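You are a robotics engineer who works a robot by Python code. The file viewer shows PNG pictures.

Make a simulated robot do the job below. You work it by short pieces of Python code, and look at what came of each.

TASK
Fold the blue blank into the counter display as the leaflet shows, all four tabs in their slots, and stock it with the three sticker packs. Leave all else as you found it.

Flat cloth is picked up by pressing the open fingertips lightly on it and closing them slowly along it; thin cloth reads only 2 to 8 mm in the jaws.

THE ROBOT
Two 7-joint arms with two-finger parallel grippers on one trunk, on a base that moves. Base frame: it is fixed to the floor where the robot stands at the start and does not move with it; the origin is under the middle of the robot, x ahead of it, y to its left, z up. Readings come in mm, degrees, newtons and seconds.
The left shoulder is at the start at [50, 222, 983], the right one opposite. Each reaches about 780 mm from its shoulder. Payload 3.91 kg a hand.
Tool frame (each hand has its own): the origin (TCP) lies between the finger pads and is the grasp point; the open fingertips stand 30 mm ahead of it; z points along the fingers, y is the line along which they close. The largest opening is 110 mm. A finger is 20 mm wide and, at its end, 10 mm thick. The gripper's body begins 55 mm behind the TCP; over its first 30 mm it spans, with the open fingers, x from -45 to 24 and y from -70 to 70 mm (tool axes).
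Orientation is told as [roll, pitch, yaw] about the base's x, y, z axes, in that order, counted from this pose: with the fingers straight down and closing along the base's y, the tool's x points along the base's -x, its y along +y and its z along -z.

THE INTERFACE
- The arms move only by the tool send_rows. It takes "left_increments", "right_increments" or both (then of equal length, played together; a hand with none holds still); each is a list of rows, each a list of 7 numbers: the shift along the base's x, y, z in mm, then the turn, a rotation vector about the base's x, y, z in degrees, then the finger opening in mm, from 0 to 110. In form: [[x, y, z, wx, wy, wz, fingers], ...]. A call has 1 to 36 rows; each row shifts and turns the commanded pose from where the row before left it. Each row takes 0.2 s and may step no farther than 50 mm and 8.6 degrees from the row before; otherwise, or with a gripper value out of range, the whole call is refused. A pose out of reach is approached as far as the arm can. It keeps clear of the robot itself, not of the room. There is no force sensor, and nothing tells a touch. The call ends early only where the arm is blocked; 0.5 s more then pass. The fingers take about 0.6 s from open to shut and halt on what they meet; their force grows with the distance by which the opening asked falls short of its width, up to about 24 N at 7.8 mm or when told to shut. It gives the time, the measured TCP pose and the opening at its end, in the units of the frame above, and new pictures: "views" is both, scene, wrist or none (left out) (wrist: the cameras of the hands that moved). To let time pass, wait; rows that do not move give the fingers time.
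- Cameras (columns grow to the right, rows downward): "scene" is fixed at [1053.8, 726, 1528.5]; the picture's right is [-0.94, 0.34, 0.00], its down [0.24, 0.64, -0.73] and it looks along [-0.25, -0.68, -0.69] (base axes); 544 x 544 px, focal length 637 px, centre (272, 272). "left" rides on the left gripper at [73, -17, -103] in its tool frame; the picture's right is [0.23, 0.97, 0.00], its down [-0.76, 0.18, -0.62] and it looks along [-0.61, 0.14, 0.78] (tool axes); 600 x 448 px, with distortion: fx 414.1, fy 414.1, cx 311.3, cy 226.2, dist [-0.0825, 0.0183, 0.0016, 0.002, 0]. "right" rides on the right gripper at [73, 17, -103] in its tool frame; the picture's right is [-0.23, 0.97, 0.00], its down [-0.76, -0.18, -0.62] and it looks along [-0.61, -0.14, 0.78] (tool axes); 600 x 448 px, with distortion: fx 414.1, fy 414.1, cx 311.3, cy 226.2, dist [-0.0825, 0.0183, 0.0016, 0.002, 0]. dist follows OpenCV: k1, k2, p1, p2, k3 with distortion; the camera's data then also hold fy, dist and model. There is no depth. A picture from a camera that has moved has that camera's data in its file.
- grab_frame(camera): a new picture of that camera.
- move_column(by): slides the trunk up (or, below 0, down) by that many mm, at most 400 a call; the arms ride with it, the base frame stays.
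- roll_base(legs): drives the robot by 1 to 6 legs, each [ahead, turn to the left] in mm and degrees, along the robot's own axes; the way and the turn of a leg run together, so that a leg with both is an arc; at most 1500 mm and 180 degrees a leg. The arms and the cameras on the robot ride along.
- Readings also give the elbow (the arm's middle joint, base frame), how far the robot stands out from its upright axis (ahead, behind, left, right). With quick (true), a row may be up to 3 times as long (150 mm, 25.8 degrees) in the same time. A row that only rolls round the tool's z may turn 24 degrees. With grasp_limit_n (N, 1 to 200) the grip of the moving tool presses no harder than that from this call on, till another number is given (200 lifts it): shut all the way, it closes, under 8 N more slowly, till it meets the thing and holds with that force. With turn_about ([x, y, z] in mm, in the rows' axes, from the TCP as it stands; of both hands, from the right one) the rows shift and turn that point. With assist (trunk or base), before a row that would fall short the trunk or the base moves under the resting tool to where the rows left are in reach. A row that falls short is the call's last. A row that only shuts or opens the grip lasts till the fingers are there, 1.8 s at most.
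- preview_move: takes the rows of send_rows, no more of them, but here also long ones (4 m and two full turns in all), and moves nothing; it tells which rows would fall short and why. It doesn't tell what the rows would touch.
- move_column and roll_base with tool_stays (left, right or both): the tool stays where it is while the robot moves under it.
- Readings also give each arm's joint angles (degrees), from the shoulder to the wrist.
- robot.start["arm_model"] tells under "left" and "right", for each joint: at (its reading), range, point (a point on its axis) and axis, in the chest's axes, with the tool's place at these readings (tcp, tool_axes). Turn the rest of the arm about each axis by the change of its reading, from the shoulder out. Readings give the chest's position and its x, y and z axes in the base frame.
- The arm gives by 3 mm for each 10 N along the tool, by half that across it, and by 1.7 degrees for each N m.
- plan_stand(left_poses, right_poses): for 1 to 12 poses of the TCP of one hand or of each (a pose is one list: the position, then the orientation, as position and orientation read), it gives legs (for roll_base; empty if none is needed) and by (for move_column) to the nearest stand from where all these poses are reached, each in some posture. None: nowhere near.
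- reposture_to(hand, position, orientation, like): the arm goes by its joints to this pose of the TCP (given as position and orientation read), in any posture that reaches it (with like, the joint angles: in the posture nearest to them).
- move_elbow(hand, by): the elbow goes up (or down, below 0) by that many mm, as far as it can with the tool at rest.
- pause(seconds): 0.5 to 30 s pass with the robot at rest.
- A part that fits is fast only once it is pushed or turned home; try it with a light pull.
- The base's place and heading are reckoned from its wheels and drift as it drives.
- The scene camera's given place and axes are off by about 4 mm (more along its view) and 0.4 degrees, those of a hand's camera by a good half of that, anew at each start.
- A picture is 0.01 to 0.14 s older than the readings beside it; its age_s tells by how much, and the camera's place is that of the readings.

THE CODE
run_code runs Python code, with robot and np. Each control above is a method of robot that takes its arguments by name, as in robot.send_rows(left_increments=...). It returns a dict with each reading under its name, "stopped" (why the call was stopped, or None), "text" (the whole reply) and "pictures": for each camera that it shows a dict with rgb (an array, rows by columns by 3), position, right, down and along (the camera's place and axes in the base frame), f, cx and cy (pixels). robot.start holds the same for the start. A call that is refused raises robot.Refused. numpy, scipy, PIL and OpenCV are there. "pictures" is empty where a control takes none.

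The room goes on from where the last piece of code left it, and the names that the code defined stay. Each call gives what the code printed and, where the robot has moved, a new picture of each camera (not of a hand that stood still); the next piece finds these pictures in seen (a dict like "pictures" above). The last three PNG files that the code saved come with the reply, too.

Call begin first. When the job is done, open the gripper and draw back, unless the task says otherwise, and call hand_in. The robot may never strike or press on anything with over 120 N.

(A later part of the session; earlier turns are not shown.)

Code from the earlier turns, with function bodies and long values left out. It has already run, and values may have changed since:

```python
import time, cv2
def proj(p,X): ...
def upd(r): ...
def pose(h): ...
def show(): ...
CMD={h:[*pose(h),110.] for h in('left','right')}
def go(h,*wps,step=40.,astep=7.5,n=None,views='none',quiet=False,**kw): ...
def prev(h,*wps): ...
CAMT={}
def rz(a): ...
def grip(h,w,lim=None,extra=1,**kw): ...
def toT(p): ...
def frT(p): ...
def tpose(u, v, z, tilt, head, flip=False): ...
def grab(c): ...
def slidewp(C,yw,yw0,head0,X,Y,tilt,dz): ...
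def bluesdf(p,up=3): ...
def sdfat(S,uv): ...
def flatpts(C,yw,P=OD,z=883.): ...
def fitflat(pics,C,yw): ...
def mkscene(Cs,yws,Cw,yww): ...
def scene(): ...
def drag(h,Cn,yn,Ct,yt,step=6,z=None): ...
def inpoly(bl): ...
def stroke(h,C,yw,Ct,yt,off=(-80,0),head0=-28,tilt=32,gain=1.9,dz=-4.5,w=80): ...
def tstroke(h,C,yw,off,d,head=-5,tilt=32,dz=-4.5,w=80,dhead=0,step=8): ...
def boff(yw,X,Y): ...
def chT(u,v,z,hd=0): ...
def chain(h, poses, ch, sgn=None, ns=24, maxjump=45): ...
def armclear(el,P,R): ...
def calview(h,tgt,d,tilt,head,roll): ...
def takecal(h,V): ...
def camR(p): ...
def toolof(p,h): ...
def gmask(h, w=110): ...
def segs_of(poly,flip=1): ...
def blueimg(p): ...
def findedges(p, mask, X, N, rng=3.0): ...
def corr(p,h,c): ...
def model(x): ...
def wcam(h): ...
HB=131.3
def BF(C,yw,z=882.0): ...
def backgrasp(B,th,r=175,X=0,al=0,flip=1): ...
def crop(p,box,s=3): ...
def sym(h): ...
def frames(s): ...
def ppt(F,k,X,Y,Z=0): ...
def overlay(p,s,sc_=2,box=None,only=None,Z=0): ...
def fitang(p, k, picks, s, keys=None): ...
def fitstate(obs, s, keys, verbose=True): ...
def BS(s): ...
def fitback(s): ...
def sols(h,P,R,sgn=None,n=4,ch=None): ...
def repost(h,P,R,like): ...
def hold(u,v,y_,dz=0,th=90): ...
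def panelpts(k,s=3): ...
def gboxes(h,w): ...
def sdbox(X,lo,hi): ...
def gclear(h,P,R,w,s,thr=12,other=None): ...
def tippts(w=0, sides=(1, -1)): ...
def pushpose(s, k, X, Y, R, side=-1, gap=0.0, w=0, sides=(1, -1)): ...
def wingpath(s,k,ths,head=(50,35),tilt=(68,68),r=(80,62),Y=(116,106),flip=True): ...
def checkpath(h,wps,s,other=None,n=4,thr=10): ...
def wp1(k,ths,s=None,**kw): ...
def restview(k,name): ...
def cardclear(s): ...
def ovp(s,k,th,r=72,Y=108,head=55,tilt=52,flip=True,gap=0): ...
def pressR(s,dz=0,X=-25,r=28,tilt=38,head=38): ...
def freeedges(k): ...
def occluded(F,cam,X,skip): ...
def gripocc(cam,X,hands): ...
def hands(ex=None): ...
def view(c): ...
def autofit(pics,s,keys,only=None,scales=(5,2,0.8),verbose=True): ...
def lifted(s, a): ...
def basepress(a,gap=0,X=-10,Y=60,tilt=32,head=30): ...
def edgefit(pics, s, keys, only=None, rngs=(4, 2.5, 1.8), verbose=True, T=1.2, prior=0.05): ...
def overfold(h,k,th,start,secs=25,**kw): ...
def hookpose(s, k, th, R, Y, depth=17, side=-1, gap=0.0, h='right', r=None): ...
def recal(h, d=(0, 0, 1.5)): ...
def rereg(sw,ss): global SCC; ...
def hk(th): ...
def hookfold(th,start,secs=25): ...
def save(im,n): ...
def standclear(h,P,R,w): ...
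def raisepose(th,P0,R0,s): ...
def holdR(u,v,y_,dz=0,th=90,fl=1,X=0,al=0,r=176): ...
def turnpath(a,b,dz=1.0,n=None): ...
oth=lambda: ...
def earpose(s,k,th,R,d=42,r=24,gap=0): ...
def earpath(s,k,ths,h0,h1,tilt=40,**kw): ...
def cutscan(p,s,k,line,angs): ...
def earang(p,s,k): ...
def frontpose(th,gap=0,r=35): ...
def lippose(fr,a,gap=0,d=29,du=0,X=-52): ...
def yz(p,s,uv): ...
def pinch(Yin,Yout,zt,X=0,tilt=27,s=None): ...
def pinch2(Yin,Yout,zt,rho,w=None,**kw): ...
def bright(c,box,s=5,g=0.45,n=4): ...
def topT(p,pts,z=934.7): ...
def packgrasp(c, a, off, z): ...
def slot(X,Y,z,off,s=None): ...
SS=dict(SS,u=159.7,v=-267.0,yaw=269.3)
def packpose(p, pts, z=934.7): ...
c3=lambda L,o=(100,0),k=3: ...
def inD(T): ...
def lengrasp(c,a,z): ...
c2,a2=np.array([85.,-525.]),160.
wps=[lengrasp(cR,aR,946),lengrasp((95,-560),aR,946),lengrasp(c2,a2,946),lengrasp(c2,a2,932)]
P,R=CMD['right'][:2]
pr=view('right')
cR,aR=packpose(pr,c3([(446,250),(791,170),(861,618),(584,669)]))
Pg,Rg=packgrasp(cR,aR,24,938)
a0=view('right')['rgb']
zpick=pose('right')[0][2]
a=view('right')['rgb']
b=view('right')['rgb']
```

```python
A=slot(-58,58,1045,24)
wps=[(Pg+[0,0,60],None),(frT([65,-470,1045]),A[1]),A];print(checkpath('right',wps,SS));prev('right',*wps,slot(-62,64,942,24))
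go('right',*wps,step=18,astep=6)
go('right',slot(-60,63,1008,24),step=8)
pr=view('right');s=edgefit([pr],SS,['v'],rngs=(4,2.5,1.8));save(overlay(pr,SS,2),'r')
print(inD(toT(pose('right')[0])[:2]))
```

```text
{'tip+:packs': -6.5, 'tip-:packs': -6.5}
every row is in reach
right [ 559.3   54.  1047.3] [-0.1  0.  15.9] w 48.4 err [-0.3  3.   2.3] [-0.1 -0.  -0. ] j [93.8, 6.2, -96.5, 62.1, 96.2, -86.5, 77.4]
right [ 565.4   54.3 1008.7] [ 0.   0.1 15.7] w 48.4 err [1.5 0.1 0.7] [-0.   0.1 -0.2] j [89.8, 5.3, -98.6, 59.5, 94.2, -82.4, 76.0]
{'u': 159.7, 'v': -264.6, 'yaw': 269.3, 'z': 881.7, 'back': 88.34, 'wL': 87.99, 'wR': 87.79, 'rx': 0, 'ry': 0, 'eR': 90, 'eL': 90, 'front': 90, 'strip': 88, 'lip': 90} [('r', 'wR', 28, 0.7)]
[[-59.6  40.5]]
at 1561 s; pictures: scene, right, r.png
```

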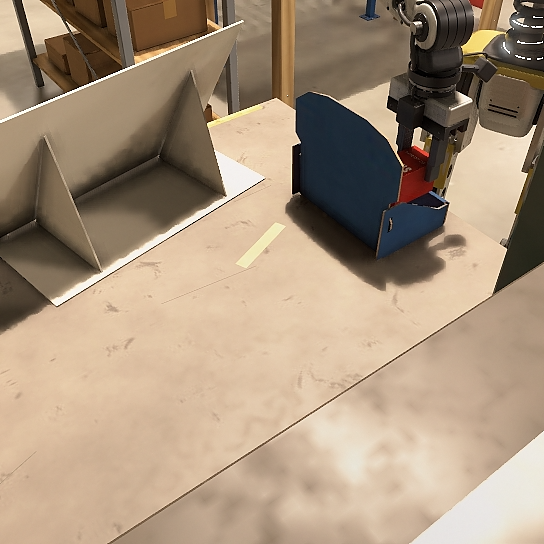

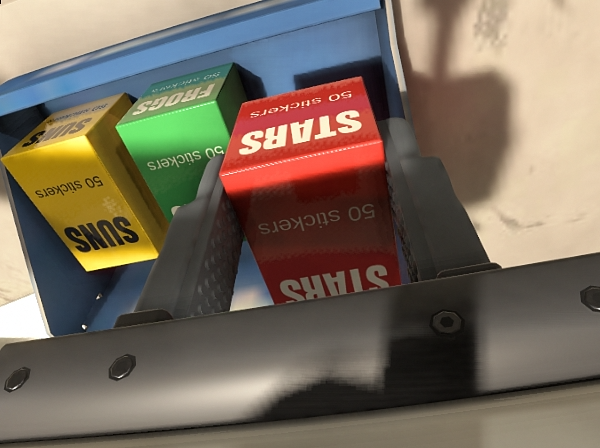

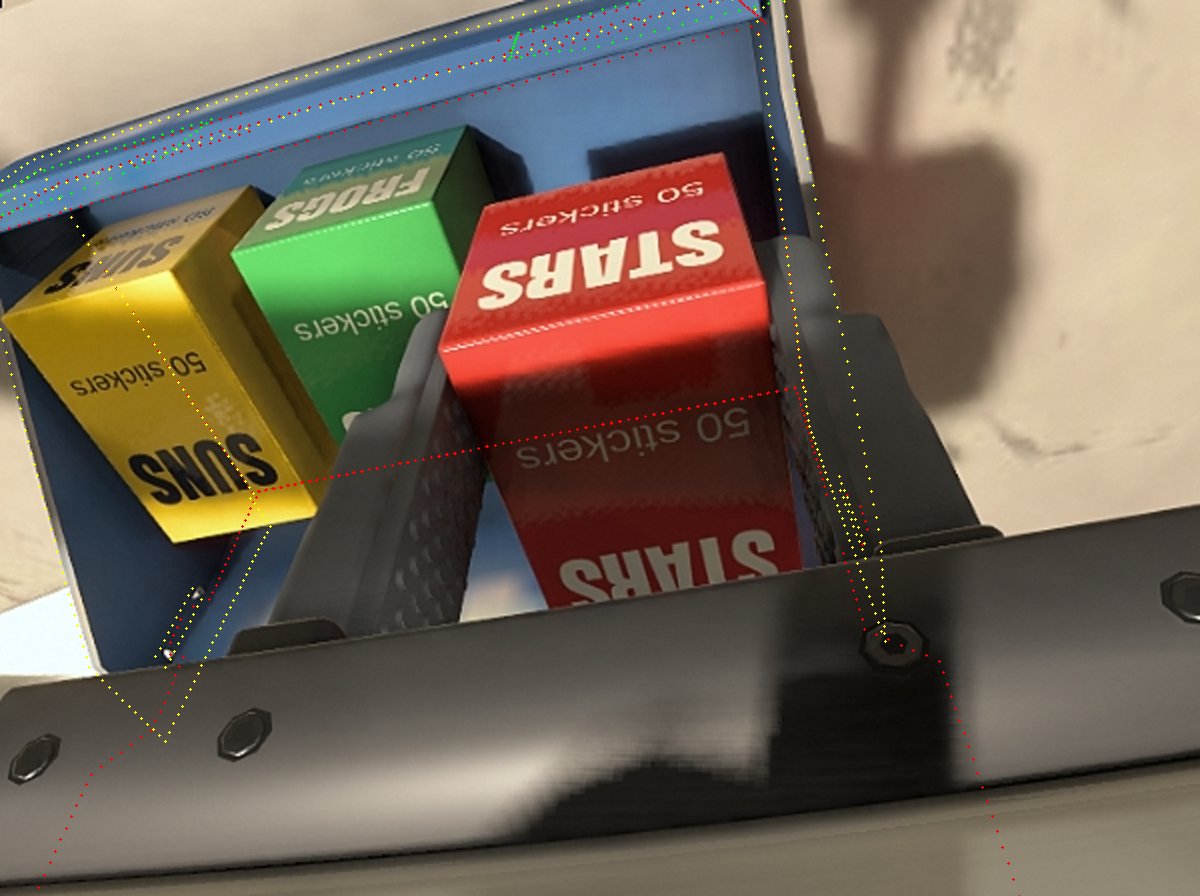

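```python
g=inD(topT(pr,c3([(432,202)],(0,0),2),937.1))[0];w_=inD(topT(pr,c3([(779,90)],(0,0),2),925.0))[0];print(g,w_)
Xc=(g[0]+max(w_[0],-103.5))/2;print(Xc)
def corr(X,Y,z):
    P,R=slot(X,Y,z,24);return P,R
go('right',corr(Xc,63,985),step=6);print(inD(toT(pose('right')[0])[:2]))
go('right',corr(Xc,63,972),step=4);print(inD(toT(pose('right')[0])[:2]));save(view('right')['rgb'],'a')
```

```text
[-22.7  23. ] [-100.9   20.6]
-61.800000000000004
right [564.7  56.4 985.4] [ 0.   0.1 15.7] w 48.4 err [1.3 0.4 0.4] [-0.   0.1 -0.2] j [87.3, 4.5, -99.2, 58.1, 92.7, -80.5, 75.5]
[[-61.8  40.4]]
right [563.9  57.1 972.7] [-0.1  0.1 15.7] w 48.4 err [0.5 1.1 0.7] [-0.1  0.1 -0.2] j [86.0, 4.0, -99.5, 56.9, 91.9, -79.6, 75.0]
[[-62.7  39.8]]
Traceback (most recent call last):
  File "code109", line 33, in view
    p=scene() if c=='scene' else wcam(c)
                                 ~~~~^^^
  File "code77", line 3, in wcam
    def wcam(h): return corr(grab(h),h,CC[h])
                        ~~~~^^^^^^^^^^^^^^^^^
  File "code206", line 4, in corr
    P,R=slot(X,Y,z,24);return P,R
        ~~~~^^^^^^^^^^
  File "code194", line 4, in slot
    s=s or SS;O,Rb=BF((s['u'],s['v']),s['yaw']);P=O+Rb@[X,Y-off,0];P[2]=z
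                                                          ~^~~~
TypeError: unsupported operand type(s) for -: 'str' and 'int'
at 1563 s; pictures: scene, right
```

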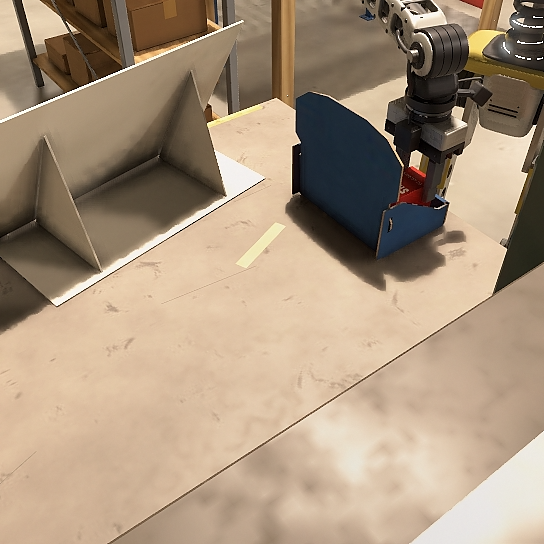

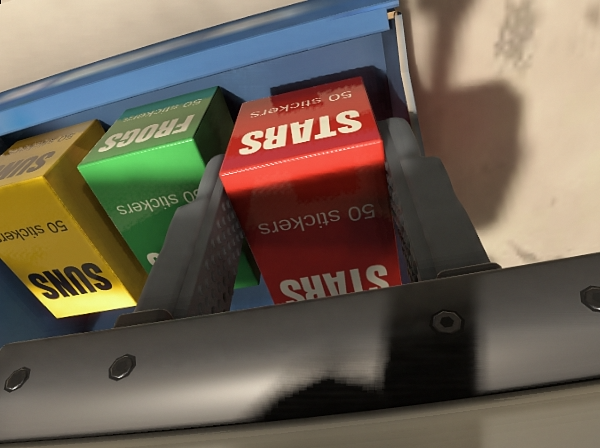

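```python
import linecache,ast
found=[]
for k,v in linecache.cache.items():
    if k.startswith('code') and len(v)>2:
        src=''.join(v[2])
        if 'def corr(' in src:
            for nd in ast.parse(src).body:
                if isinstance(nd,ast.FunctionDef) and nd.name=='corr': found.append((int(k[4:]),ast.get_source_segment(src,nd)))
for k,t in sorted(found): print(k,t)
good=[t for k,t in sorted(found) if 'slot(' not in t];exec(good[-1],globals());print(view('right')['position'])
```

```text
76 def corr(p,h,c):
    q=dict(p);Rt=camR(p)@CAMT[h][1].T;Rn=Rt@Rot.from_rotvec(c[3:],degrees=True).as_matrix()@CAMT[h][1]
    q.update(position=p['position']+Rt@c[:3],right=Rn[:,0],down=Rn[:,1],along=Rn[:,2]);return q
206 def corr(X,Y,z):
    P,R=slot(X,Y,z,24);return P,R
[ 488.8   53.7 1074.9]
at 1563 s; pictures: none, as the robot has not moved
```

```python
Xc=-61.2
for z in(960,948):
    go('right',slot(Xc,63,z,24),step=3);print(inD(toT(pose('right')[0])[:2]))
    if pose('right')[0][2]-CMD['right'][0][2]>3: raise SystemExit('touch')
go('right',slot(Xc,63,941,24),step=2);save(view('right')['rgb'],'a')
go('right',(None,None,45),(None,None,49),(None,None,53),(None,None),(None,None))
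go('right',slot(Xc,63,980,24),step=4);go('right',slot(-20,50,1060,24),(None,None,100),step=20)
pr=view('right');save(crop(pr,(0,0,600,300),2),'r')
```

```text
right [563.8  57.3 962.1] [ 0.   0.1 15.7] w 48.4 err [0.3 1.9 2.1] [-0.   0.1 -0.2] j [84.7, 3.6, -99.8, 55.9, 91.2, -78.6, 74.7]
[[-63.   39.8]]
right [564.   56.9 949.2] [-0.1  0.1 15.7] w 48.4 err [0.5 1.5 1.2] [-0.1  0.1 -0.2] j [83.3, 3.2, -100.1, 55.1, 90.4, -77.6, 74.4]
[[-62.5  39.9]]
right [564.1  57.3 943. ] [ 0.   0.1 15.7] w 48.4 err [0.6 1.9 2. ] [-0.   0.1 -0.2] j [82.6, 2.9, -100.2, 54.4, 90.0, -77.0, 74.2]
right [564.1  57.4 943. ] [ 0.1  0.1 15.7] w 52.9 err [0.6 2.  2. ] [ 0.1  0.1 -0.2] j [82.5, 3.0, -100.1, 54.4, 90.0, -76.9, 74.1]
right [564.3  56.5 981.8] [ 0.1  0.1 15.7] w 52.7 err [0.8 1.1 1.8] [ 0.1  0.1 -0.2] j [86.6, 4.4, -99.1, 57.6, 92.1, -80.1, 75.3]
right [ 562.2   13.1 1060.3] [-0.1 -0.1 15.7] w 99.9 err [-0.1  0.9  0.3] [-0.1 -0.1 -0.2] j [95.5, 14.8, -95.2, 74.4, 96.1, -87.9, 81.3]
at 1572 s; pictures: scene, right, a.png, r.png
```

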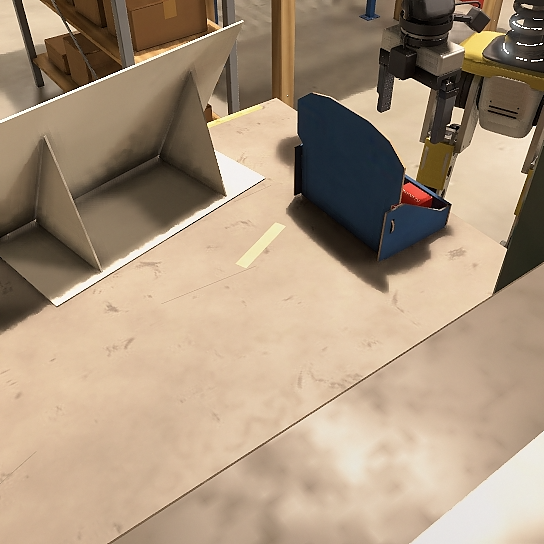

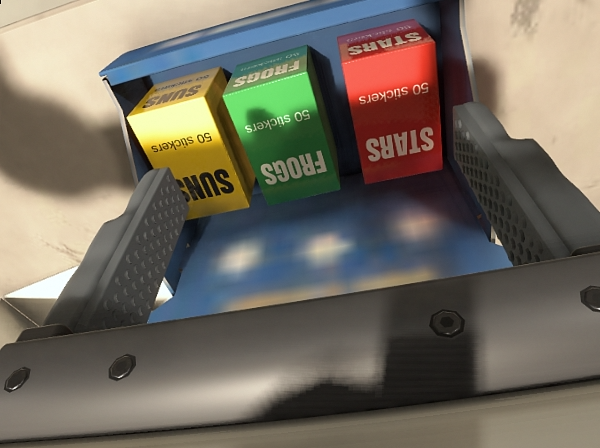

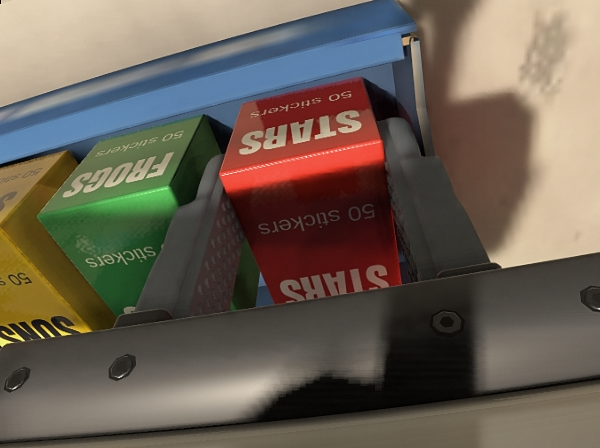

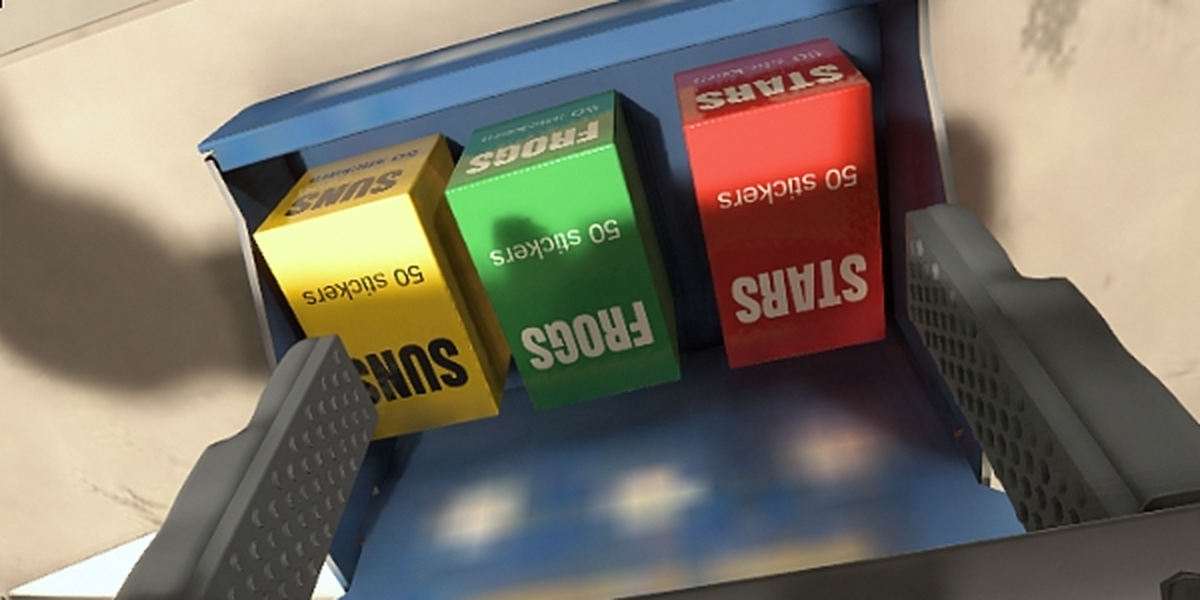

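```python
SS=edgefit([view('scene'),view('right')],SS,['u','v','yaw','z','back','wL','wR'],rngs=(6,4,2.5,1.8))
F=frames(SS);tabR=ppt(F,'back',106,HB+63);tabL=ppt(F,'back',-106,HB+63);print(toT(tabR),toT(tabL))
def aim(h,tgt,T,head):
    # choose the tilt that puts tgt in the upper picture
    best=None
    for tilt in range(0,91,3):
        P,R=tpose(*T,tilt,head,False);c=P+R@CAMT[h][0];q=(tgt-c)@(R@CAMT[h][1]);uv=414*q[:2]/q[2]+[311,226]
        e=np.hypot(uv[0]-311,uv[1]-70)
        if q[2]>0 and(best is None or e<best[0]): best=(e,tilt,uv.round(),P,R)
    print(best[:3]);return best[3],best[4]
V=aim('right',tabR,(95,-450,1030),50)
print(gclear('right',*V,100,SS,20),standclear('right',*V,100),[a for a in sols('right',*V,-1,n=6) if a[0][4]>0][:1])
VL=aim('left',tabL,(60,-90,1020),-35);print(gclear('left',*VL,0,SS,20),sols('left',*VL,n=2))
```

```text
{'u': 158.36, 'v': -261.64, 'yaw': 269.71, 'z': 880.46, 'back': 87.76, 'wL': 89.5, 'wR': 88.64, 'rx': 0, 'ry': 0, 'eR': 90, 'eL': 90, 'front': 90, 'strip': 88, 'lip': 90} [('s', 'back', 132, 0.4), ('s', 'wR', 2, 1.2), ('s', 'wL', 91, 0.3), ('s', 'front', 11, 0.2), ('r', 'wR', 5, 0.1), ('r', 'front', 8, 0.2), ('r', 'strip', 1, 1.1)]
[ 170.9 -367.7  943.4] [ 171.9 -155.7  943.4]
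(np.float64(7.4629652072300745), 51, array([304.,  70.]))
{} 62 [([62, 78, -78, 125, 50, -34, 34], 19, [-121.0, -820.0, 1200.0])]
(np.float64(15.113584365970498), 57, array([326.,  73.]))
{} [([63, 46, -73, 93, 91, -33, -23], 51, [-343.0, 96.0, 1141.0]), ([74, 48, -88, 93, 99, -25, -24], 51, [-336.0, 103.0, 1174.0])]
at 1572 s; pictures: none, as the robot has not moved
```

```python
wps=[(frT([45,-420,1065]),None),V];print(checkpath('right',wps,SS));prev('right',*wps)
go('right',*wps,step=25)
pr=view('right');u_,v_=proj(pr,tabR)[0].astype(int);print(u_,v_);save(crop(pr,(max(u_-100,0),0,u_+100,170),5),'r');save(crop(view('scene'),(360,160,470,280),7),'s')
```

```text
{}
every row is in reach
right [ 648.4 -175.  1031.1] [ -0.4 -51.2  67.1] w 99.9 err [-0.8 -0.1  1.1] [ 0.1 -0.3  0.2] j [83.0, 78.5, -100.4, 125.2, 48.2, -30.9, 39.0]
301 68
at 1577 s; pictures: scene, right, r.png, s.png
```

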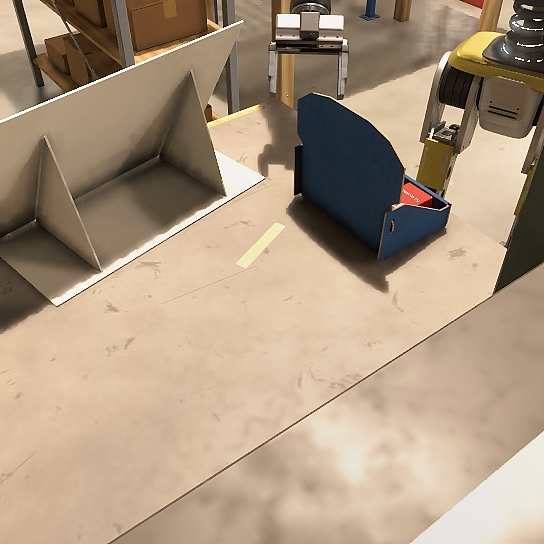

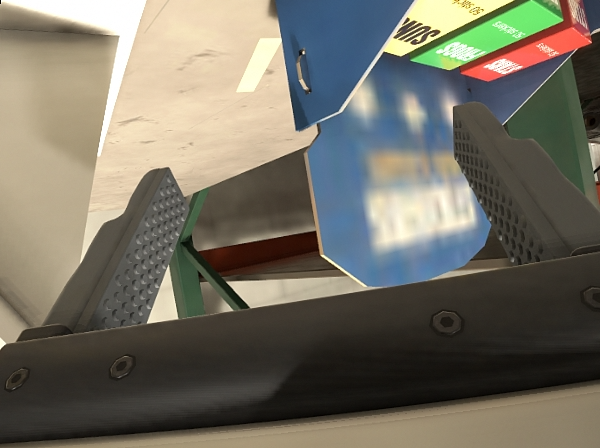

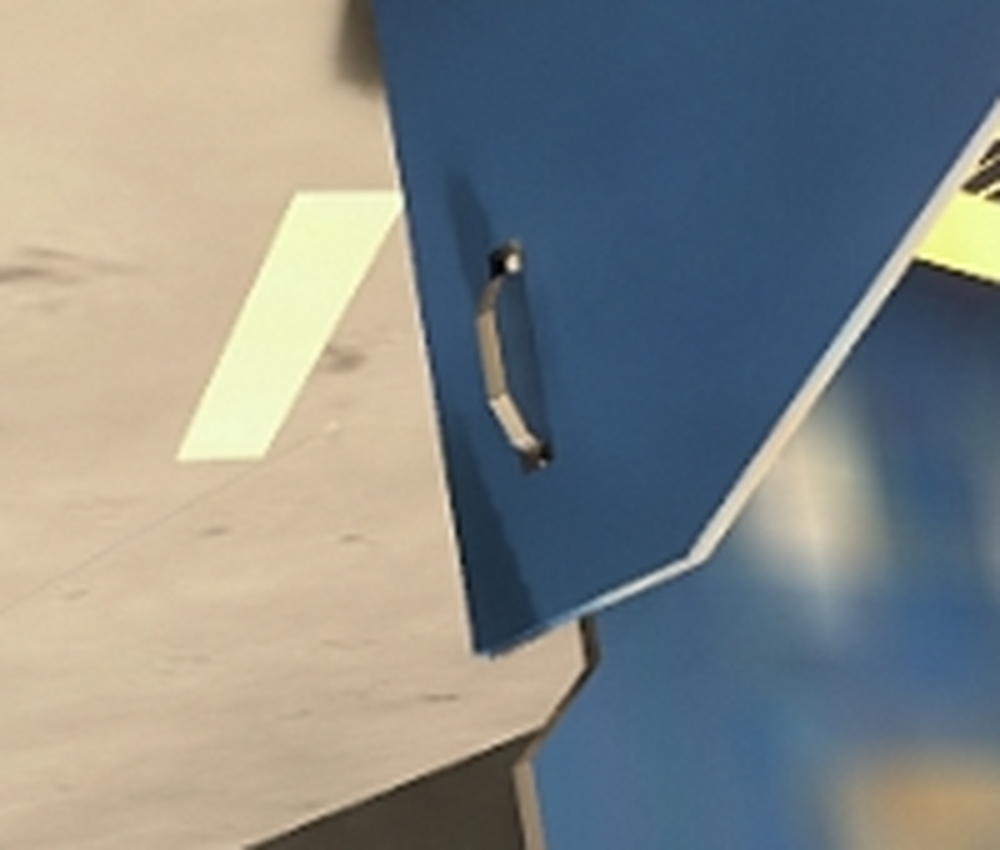

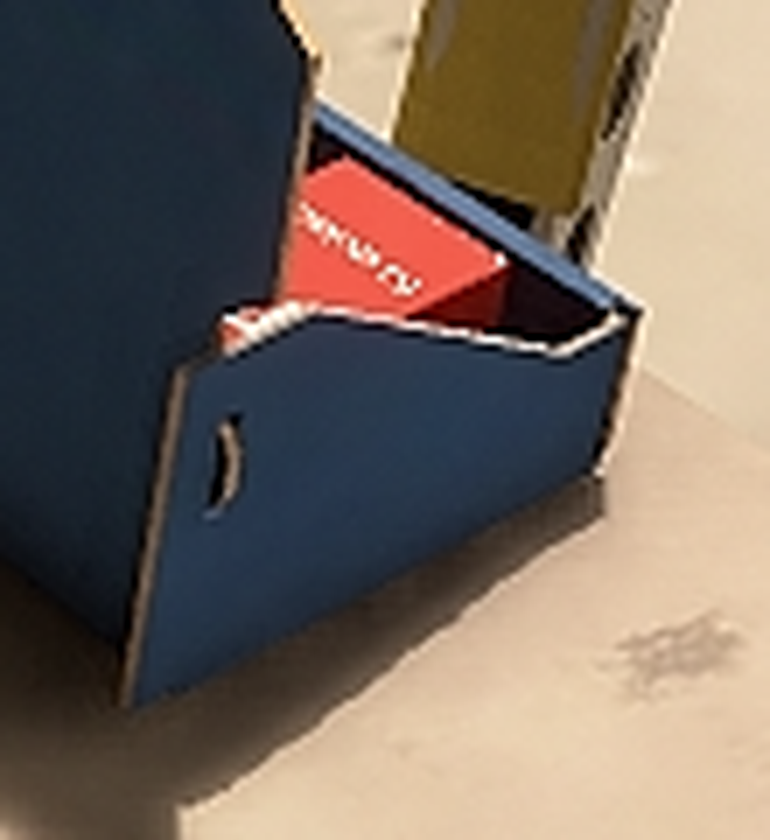

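```python
Rf=tpose(0,0,0,12,0,True)[1]
W=(frT([5,-265,1045]),Rf,100)
wps=[(frT([20,-440,1060]),tpose(0,0,0,12,0,False)[1]),(None,tpose(0,0,0,12,0,False)[1]@rz(-90)),(None,Rf),W]
print(checkpath('right',wps,SS,('left',*CMD['left'][:2],0)),[standclear('right',wps[0][0],w[1],100) for w in wps]);prev('right',*wps)
p0=robot.start['pictures']['scene']['rgb'];save(np.hstack([p0,view('scene')['rgb']]),'cmp')
```

```text
{} [147, 123, 96, 96]
every row is in reach
at 1577 s; pictures: scene, cmp.png
```

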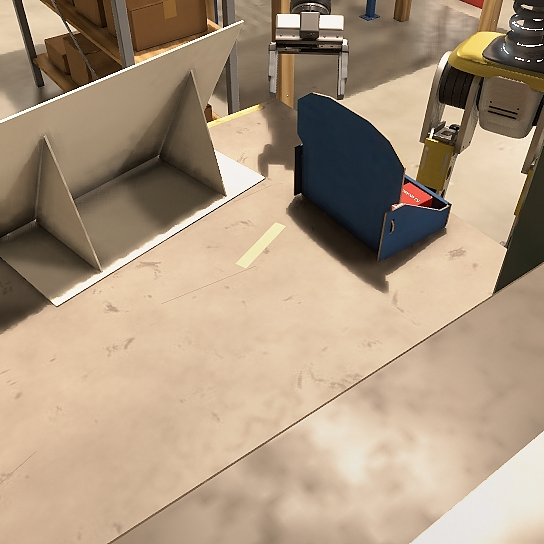

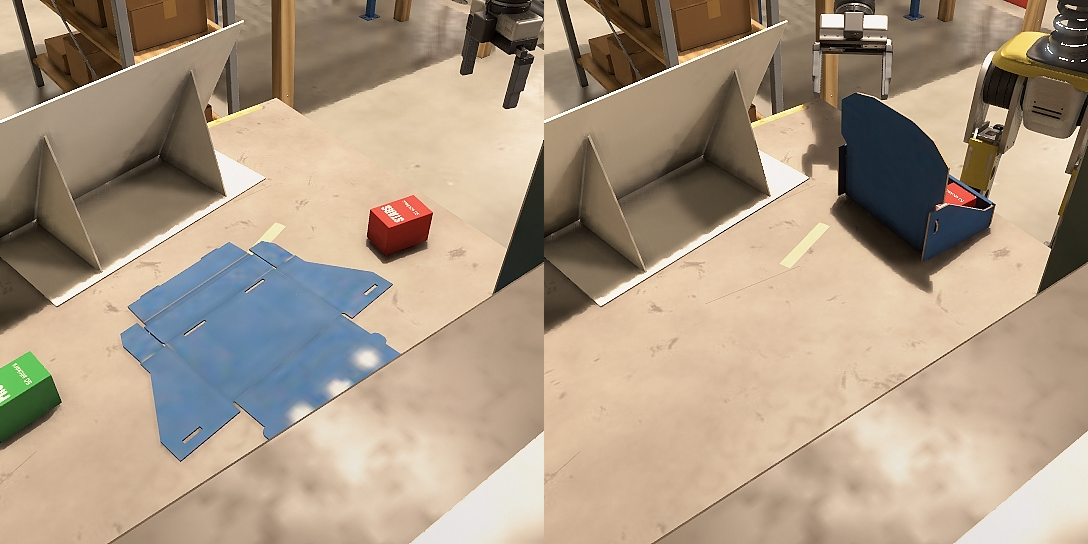

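```python
go('right',*wps,step=25)
go('right',(frT([20,-262,1045]),tpose(0,0,0,0,0,True)[1]),step=15)
a=view('right');upd(robot.pause(seconds=30));b=view('right')
print('change',np.abs(cv2.GaussianBlur(a['rgb'].astype(np.float32),(0,0),1.5)/a['rgb'].mean()-cv2.GaussianBlur(b['rgb'].astype(np.float32),(0,0),1.5)/b['rgb'].mean()).max())
save(np.vstack([np.asarray(crop(q,(0,0,600,220),2)) for q in(a,b)]),'ab');save(bright('right',(40,20,560,200),2),'r')
```

```text
right [ 511.5  -22.8 1045.7] [   0.1   12.1 -163.4] w 99.9 err [1.4 0.5 0.7] [-0.1 -0.1 -0. ] j [97.7, 19.2, -98.9, 99.7, 84.2, -85.0, -78.1]
right [ 525.3  -16.4 1046.2] [  -0.1    0.  -163.3] w 99.9 err [ 1.6 -0.2  1.2] [0.1 0.  0.1] j [94.5, 19.6, -95.1, 88.9, 94.2, -86.4, -89.9]
change 0.2710143475127653
at 1616 s; pictures: scene, right, ab.png, r.png
```

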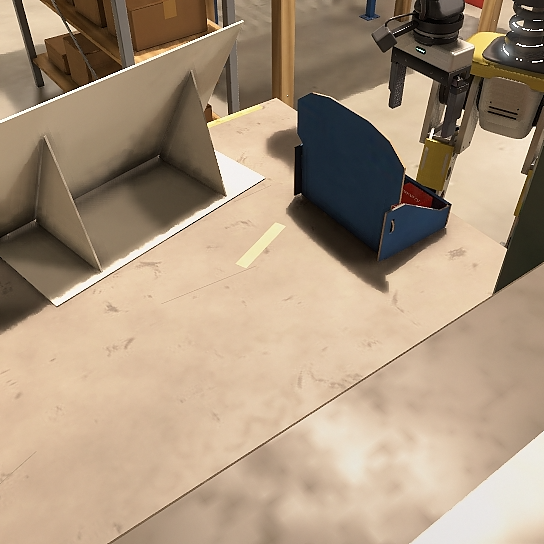

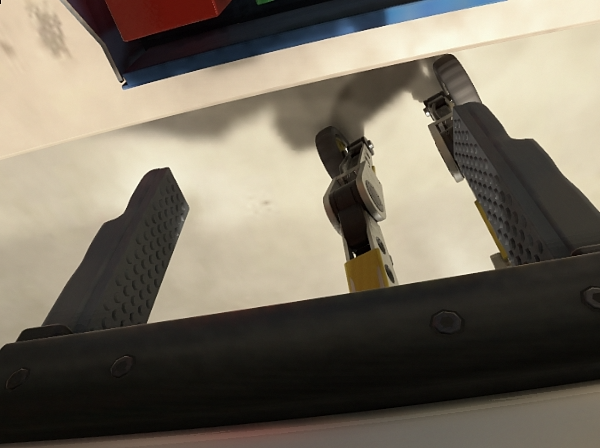

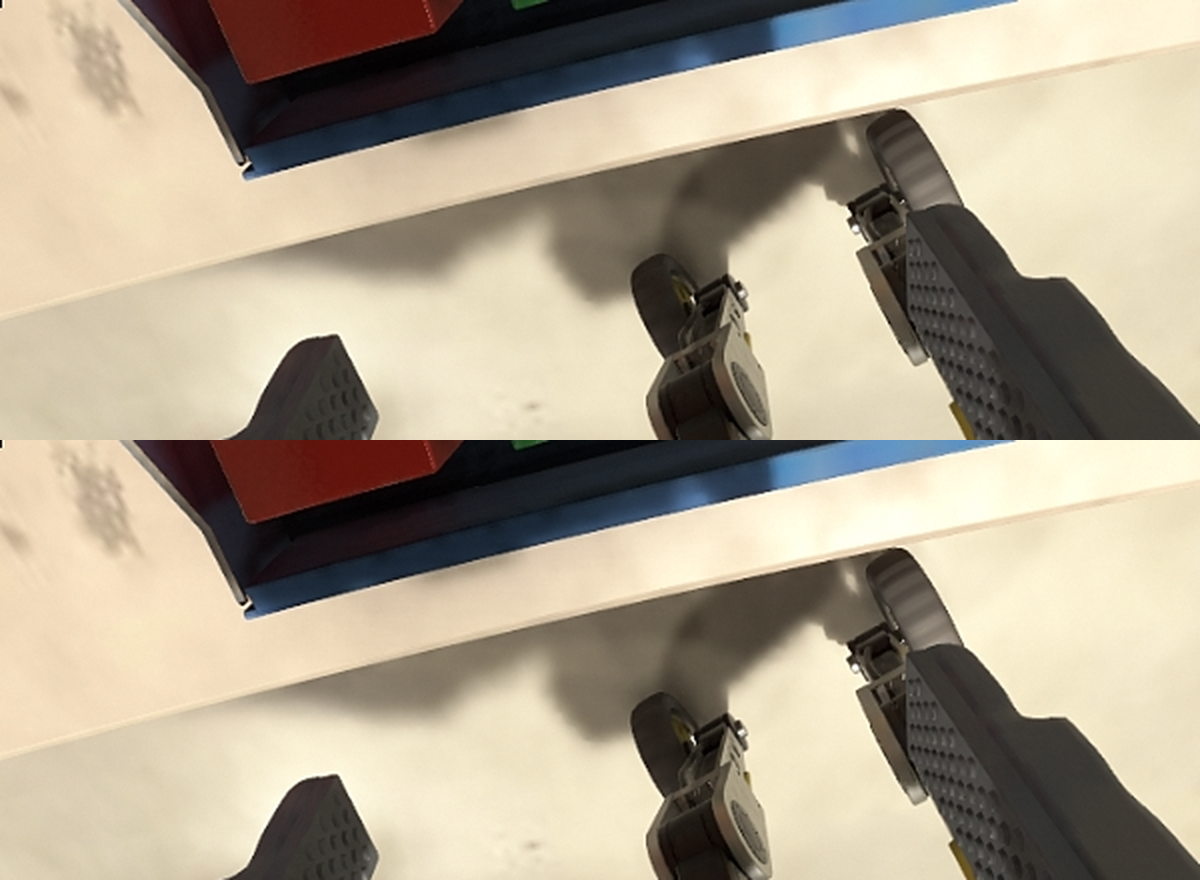

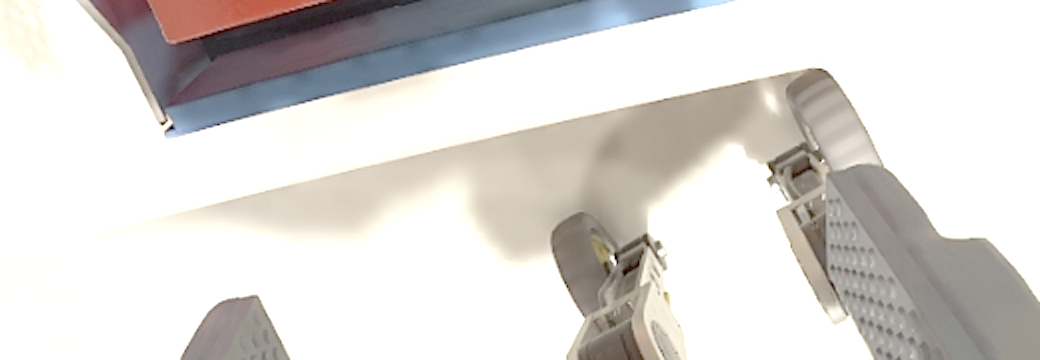

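```python
print('lip foot',inD(topT(b,[(146,49),(240,27)],883.0)),'front top outer',inD(topT(b,[(124,89),(400,21.5)],927)))
go('right',(frT([-70,-400,1090]),tpose(0,0,0,20,10,True)[1],100),step=25)
go('left',(frT([-130,-70,1070]),None,100),step=25)
upd(robot.pause(seconds=2));show()
SS=edgefit([view('scene')],SS,['u','v','yaw','z','back','wL'],rngs=(4,2.5,1.8));save(crop(view('scene'),(260,60,480,300),4),'s')
```

```text
lip foot [[-98.4   9.7]
 [-36.8   7.8]] front top outer [[-100.8    0.8]
 [  51.     0.7]]
right [ 476.8 -172.7 1091. ] [  -0.1   20.4 -153.2] w 99.9 err [-0.   1.4  1. ] [ 0.3 -0.3  0.2] j [105.4, 43.4, -95.4, 140.9, 81.7, -90.9, -71.7]
left [ 325.5  124.  1067.7] [ -0.4  21.9 105.9] w 100.5 err [ 0.4 -1.  -2.3] [ 0.2 -0.3  0.1] j [73.6, 58.1, -67.4, 111.2, -76.2, 89.6, -59.3]
left [325.5, 124.2, 1067.4] [-0.4, 21.9, 105.9] w 100.5 j [73.5, 58.1, -67.4, 111.1, -76.2, 89.6, -59.4] el [22.1, 235.5, 1191.8]
right [476.8, -172.4, 1090.8] [0.0, 20.1, -153.3] w 99.9 j [105.3, 43.3, -95.5, 140.7, 81.9, -90.9, -71.8] el [603.6, -421.8, 1289.6]
t 1621.1 base [139.1, -261.0, 38.0] chest [137.3, -264.8, 1232.8] stop None
{'u': 154.29, 'v': -265.09, 'yaw': 269.35, 'z': 877.4, 'back': 87.81, 'wL': 88.68, 'wR': 88.64, 'rx': 0, 'ry': 0, 'eR': 90, 'eL': 90, 'front': 90, 'strip': 88, 'lip': 90} [('s', 'back', 140, 0.2), ('s', 'wR', 2, 1.1), ('s', 'wL', 80, 0.3), ('s', 'front', 11, 0.1)]
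at 1621 s; pictures: scene, right, left, s.png
```

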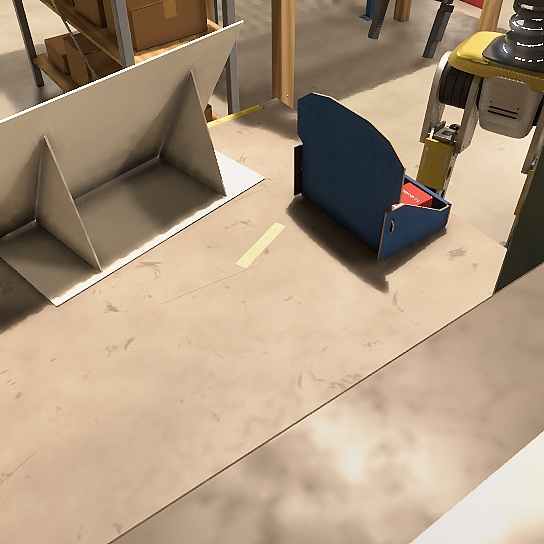

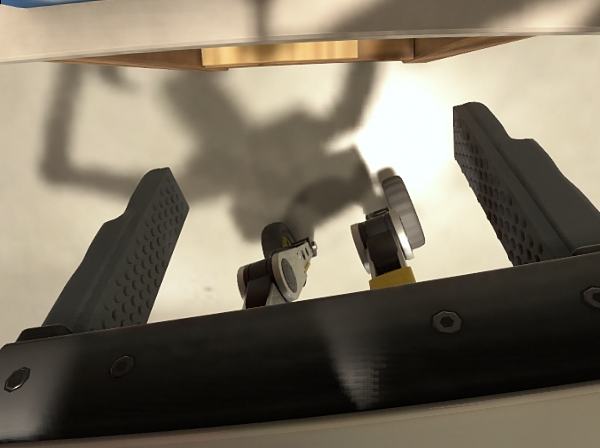

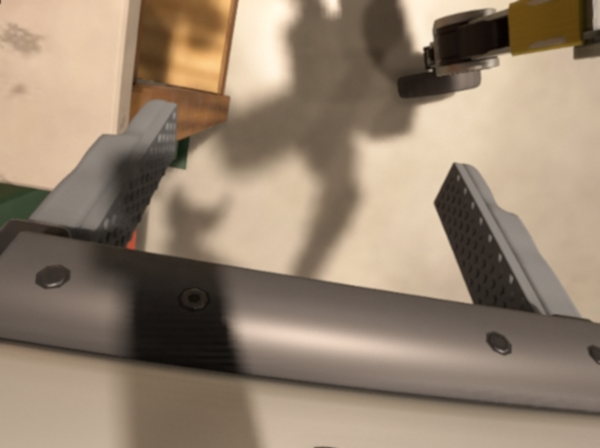

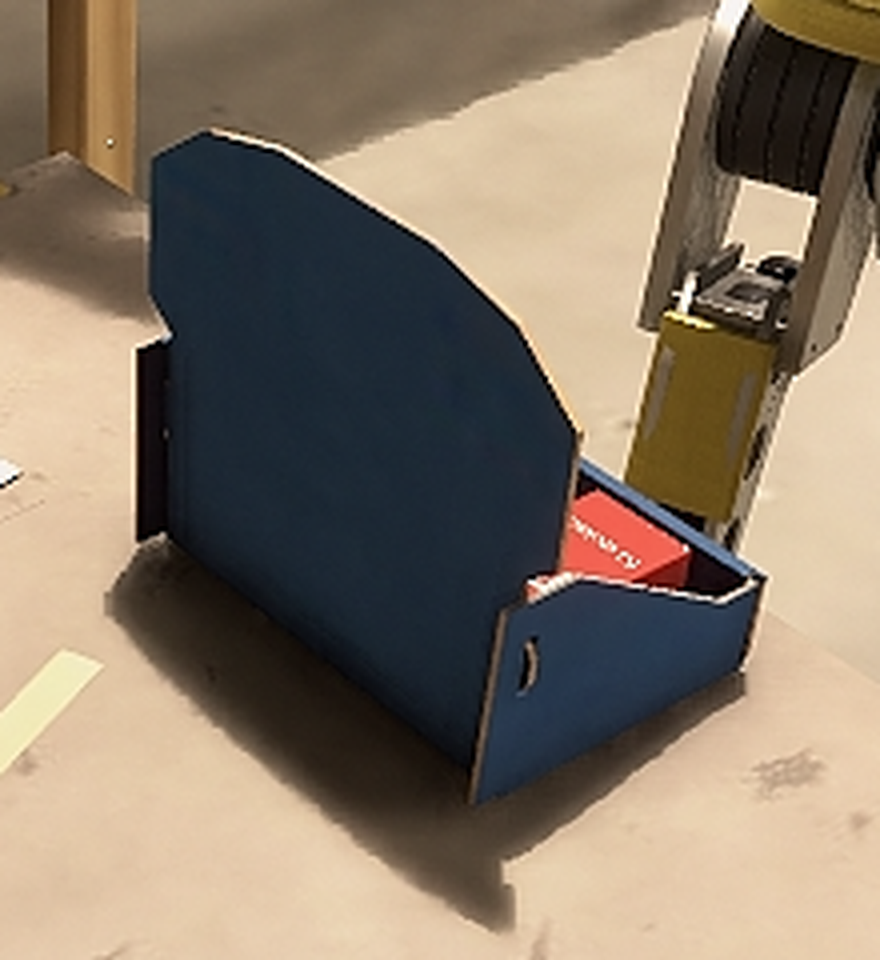

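Request:
hand_in()

```text
Handed in.
```

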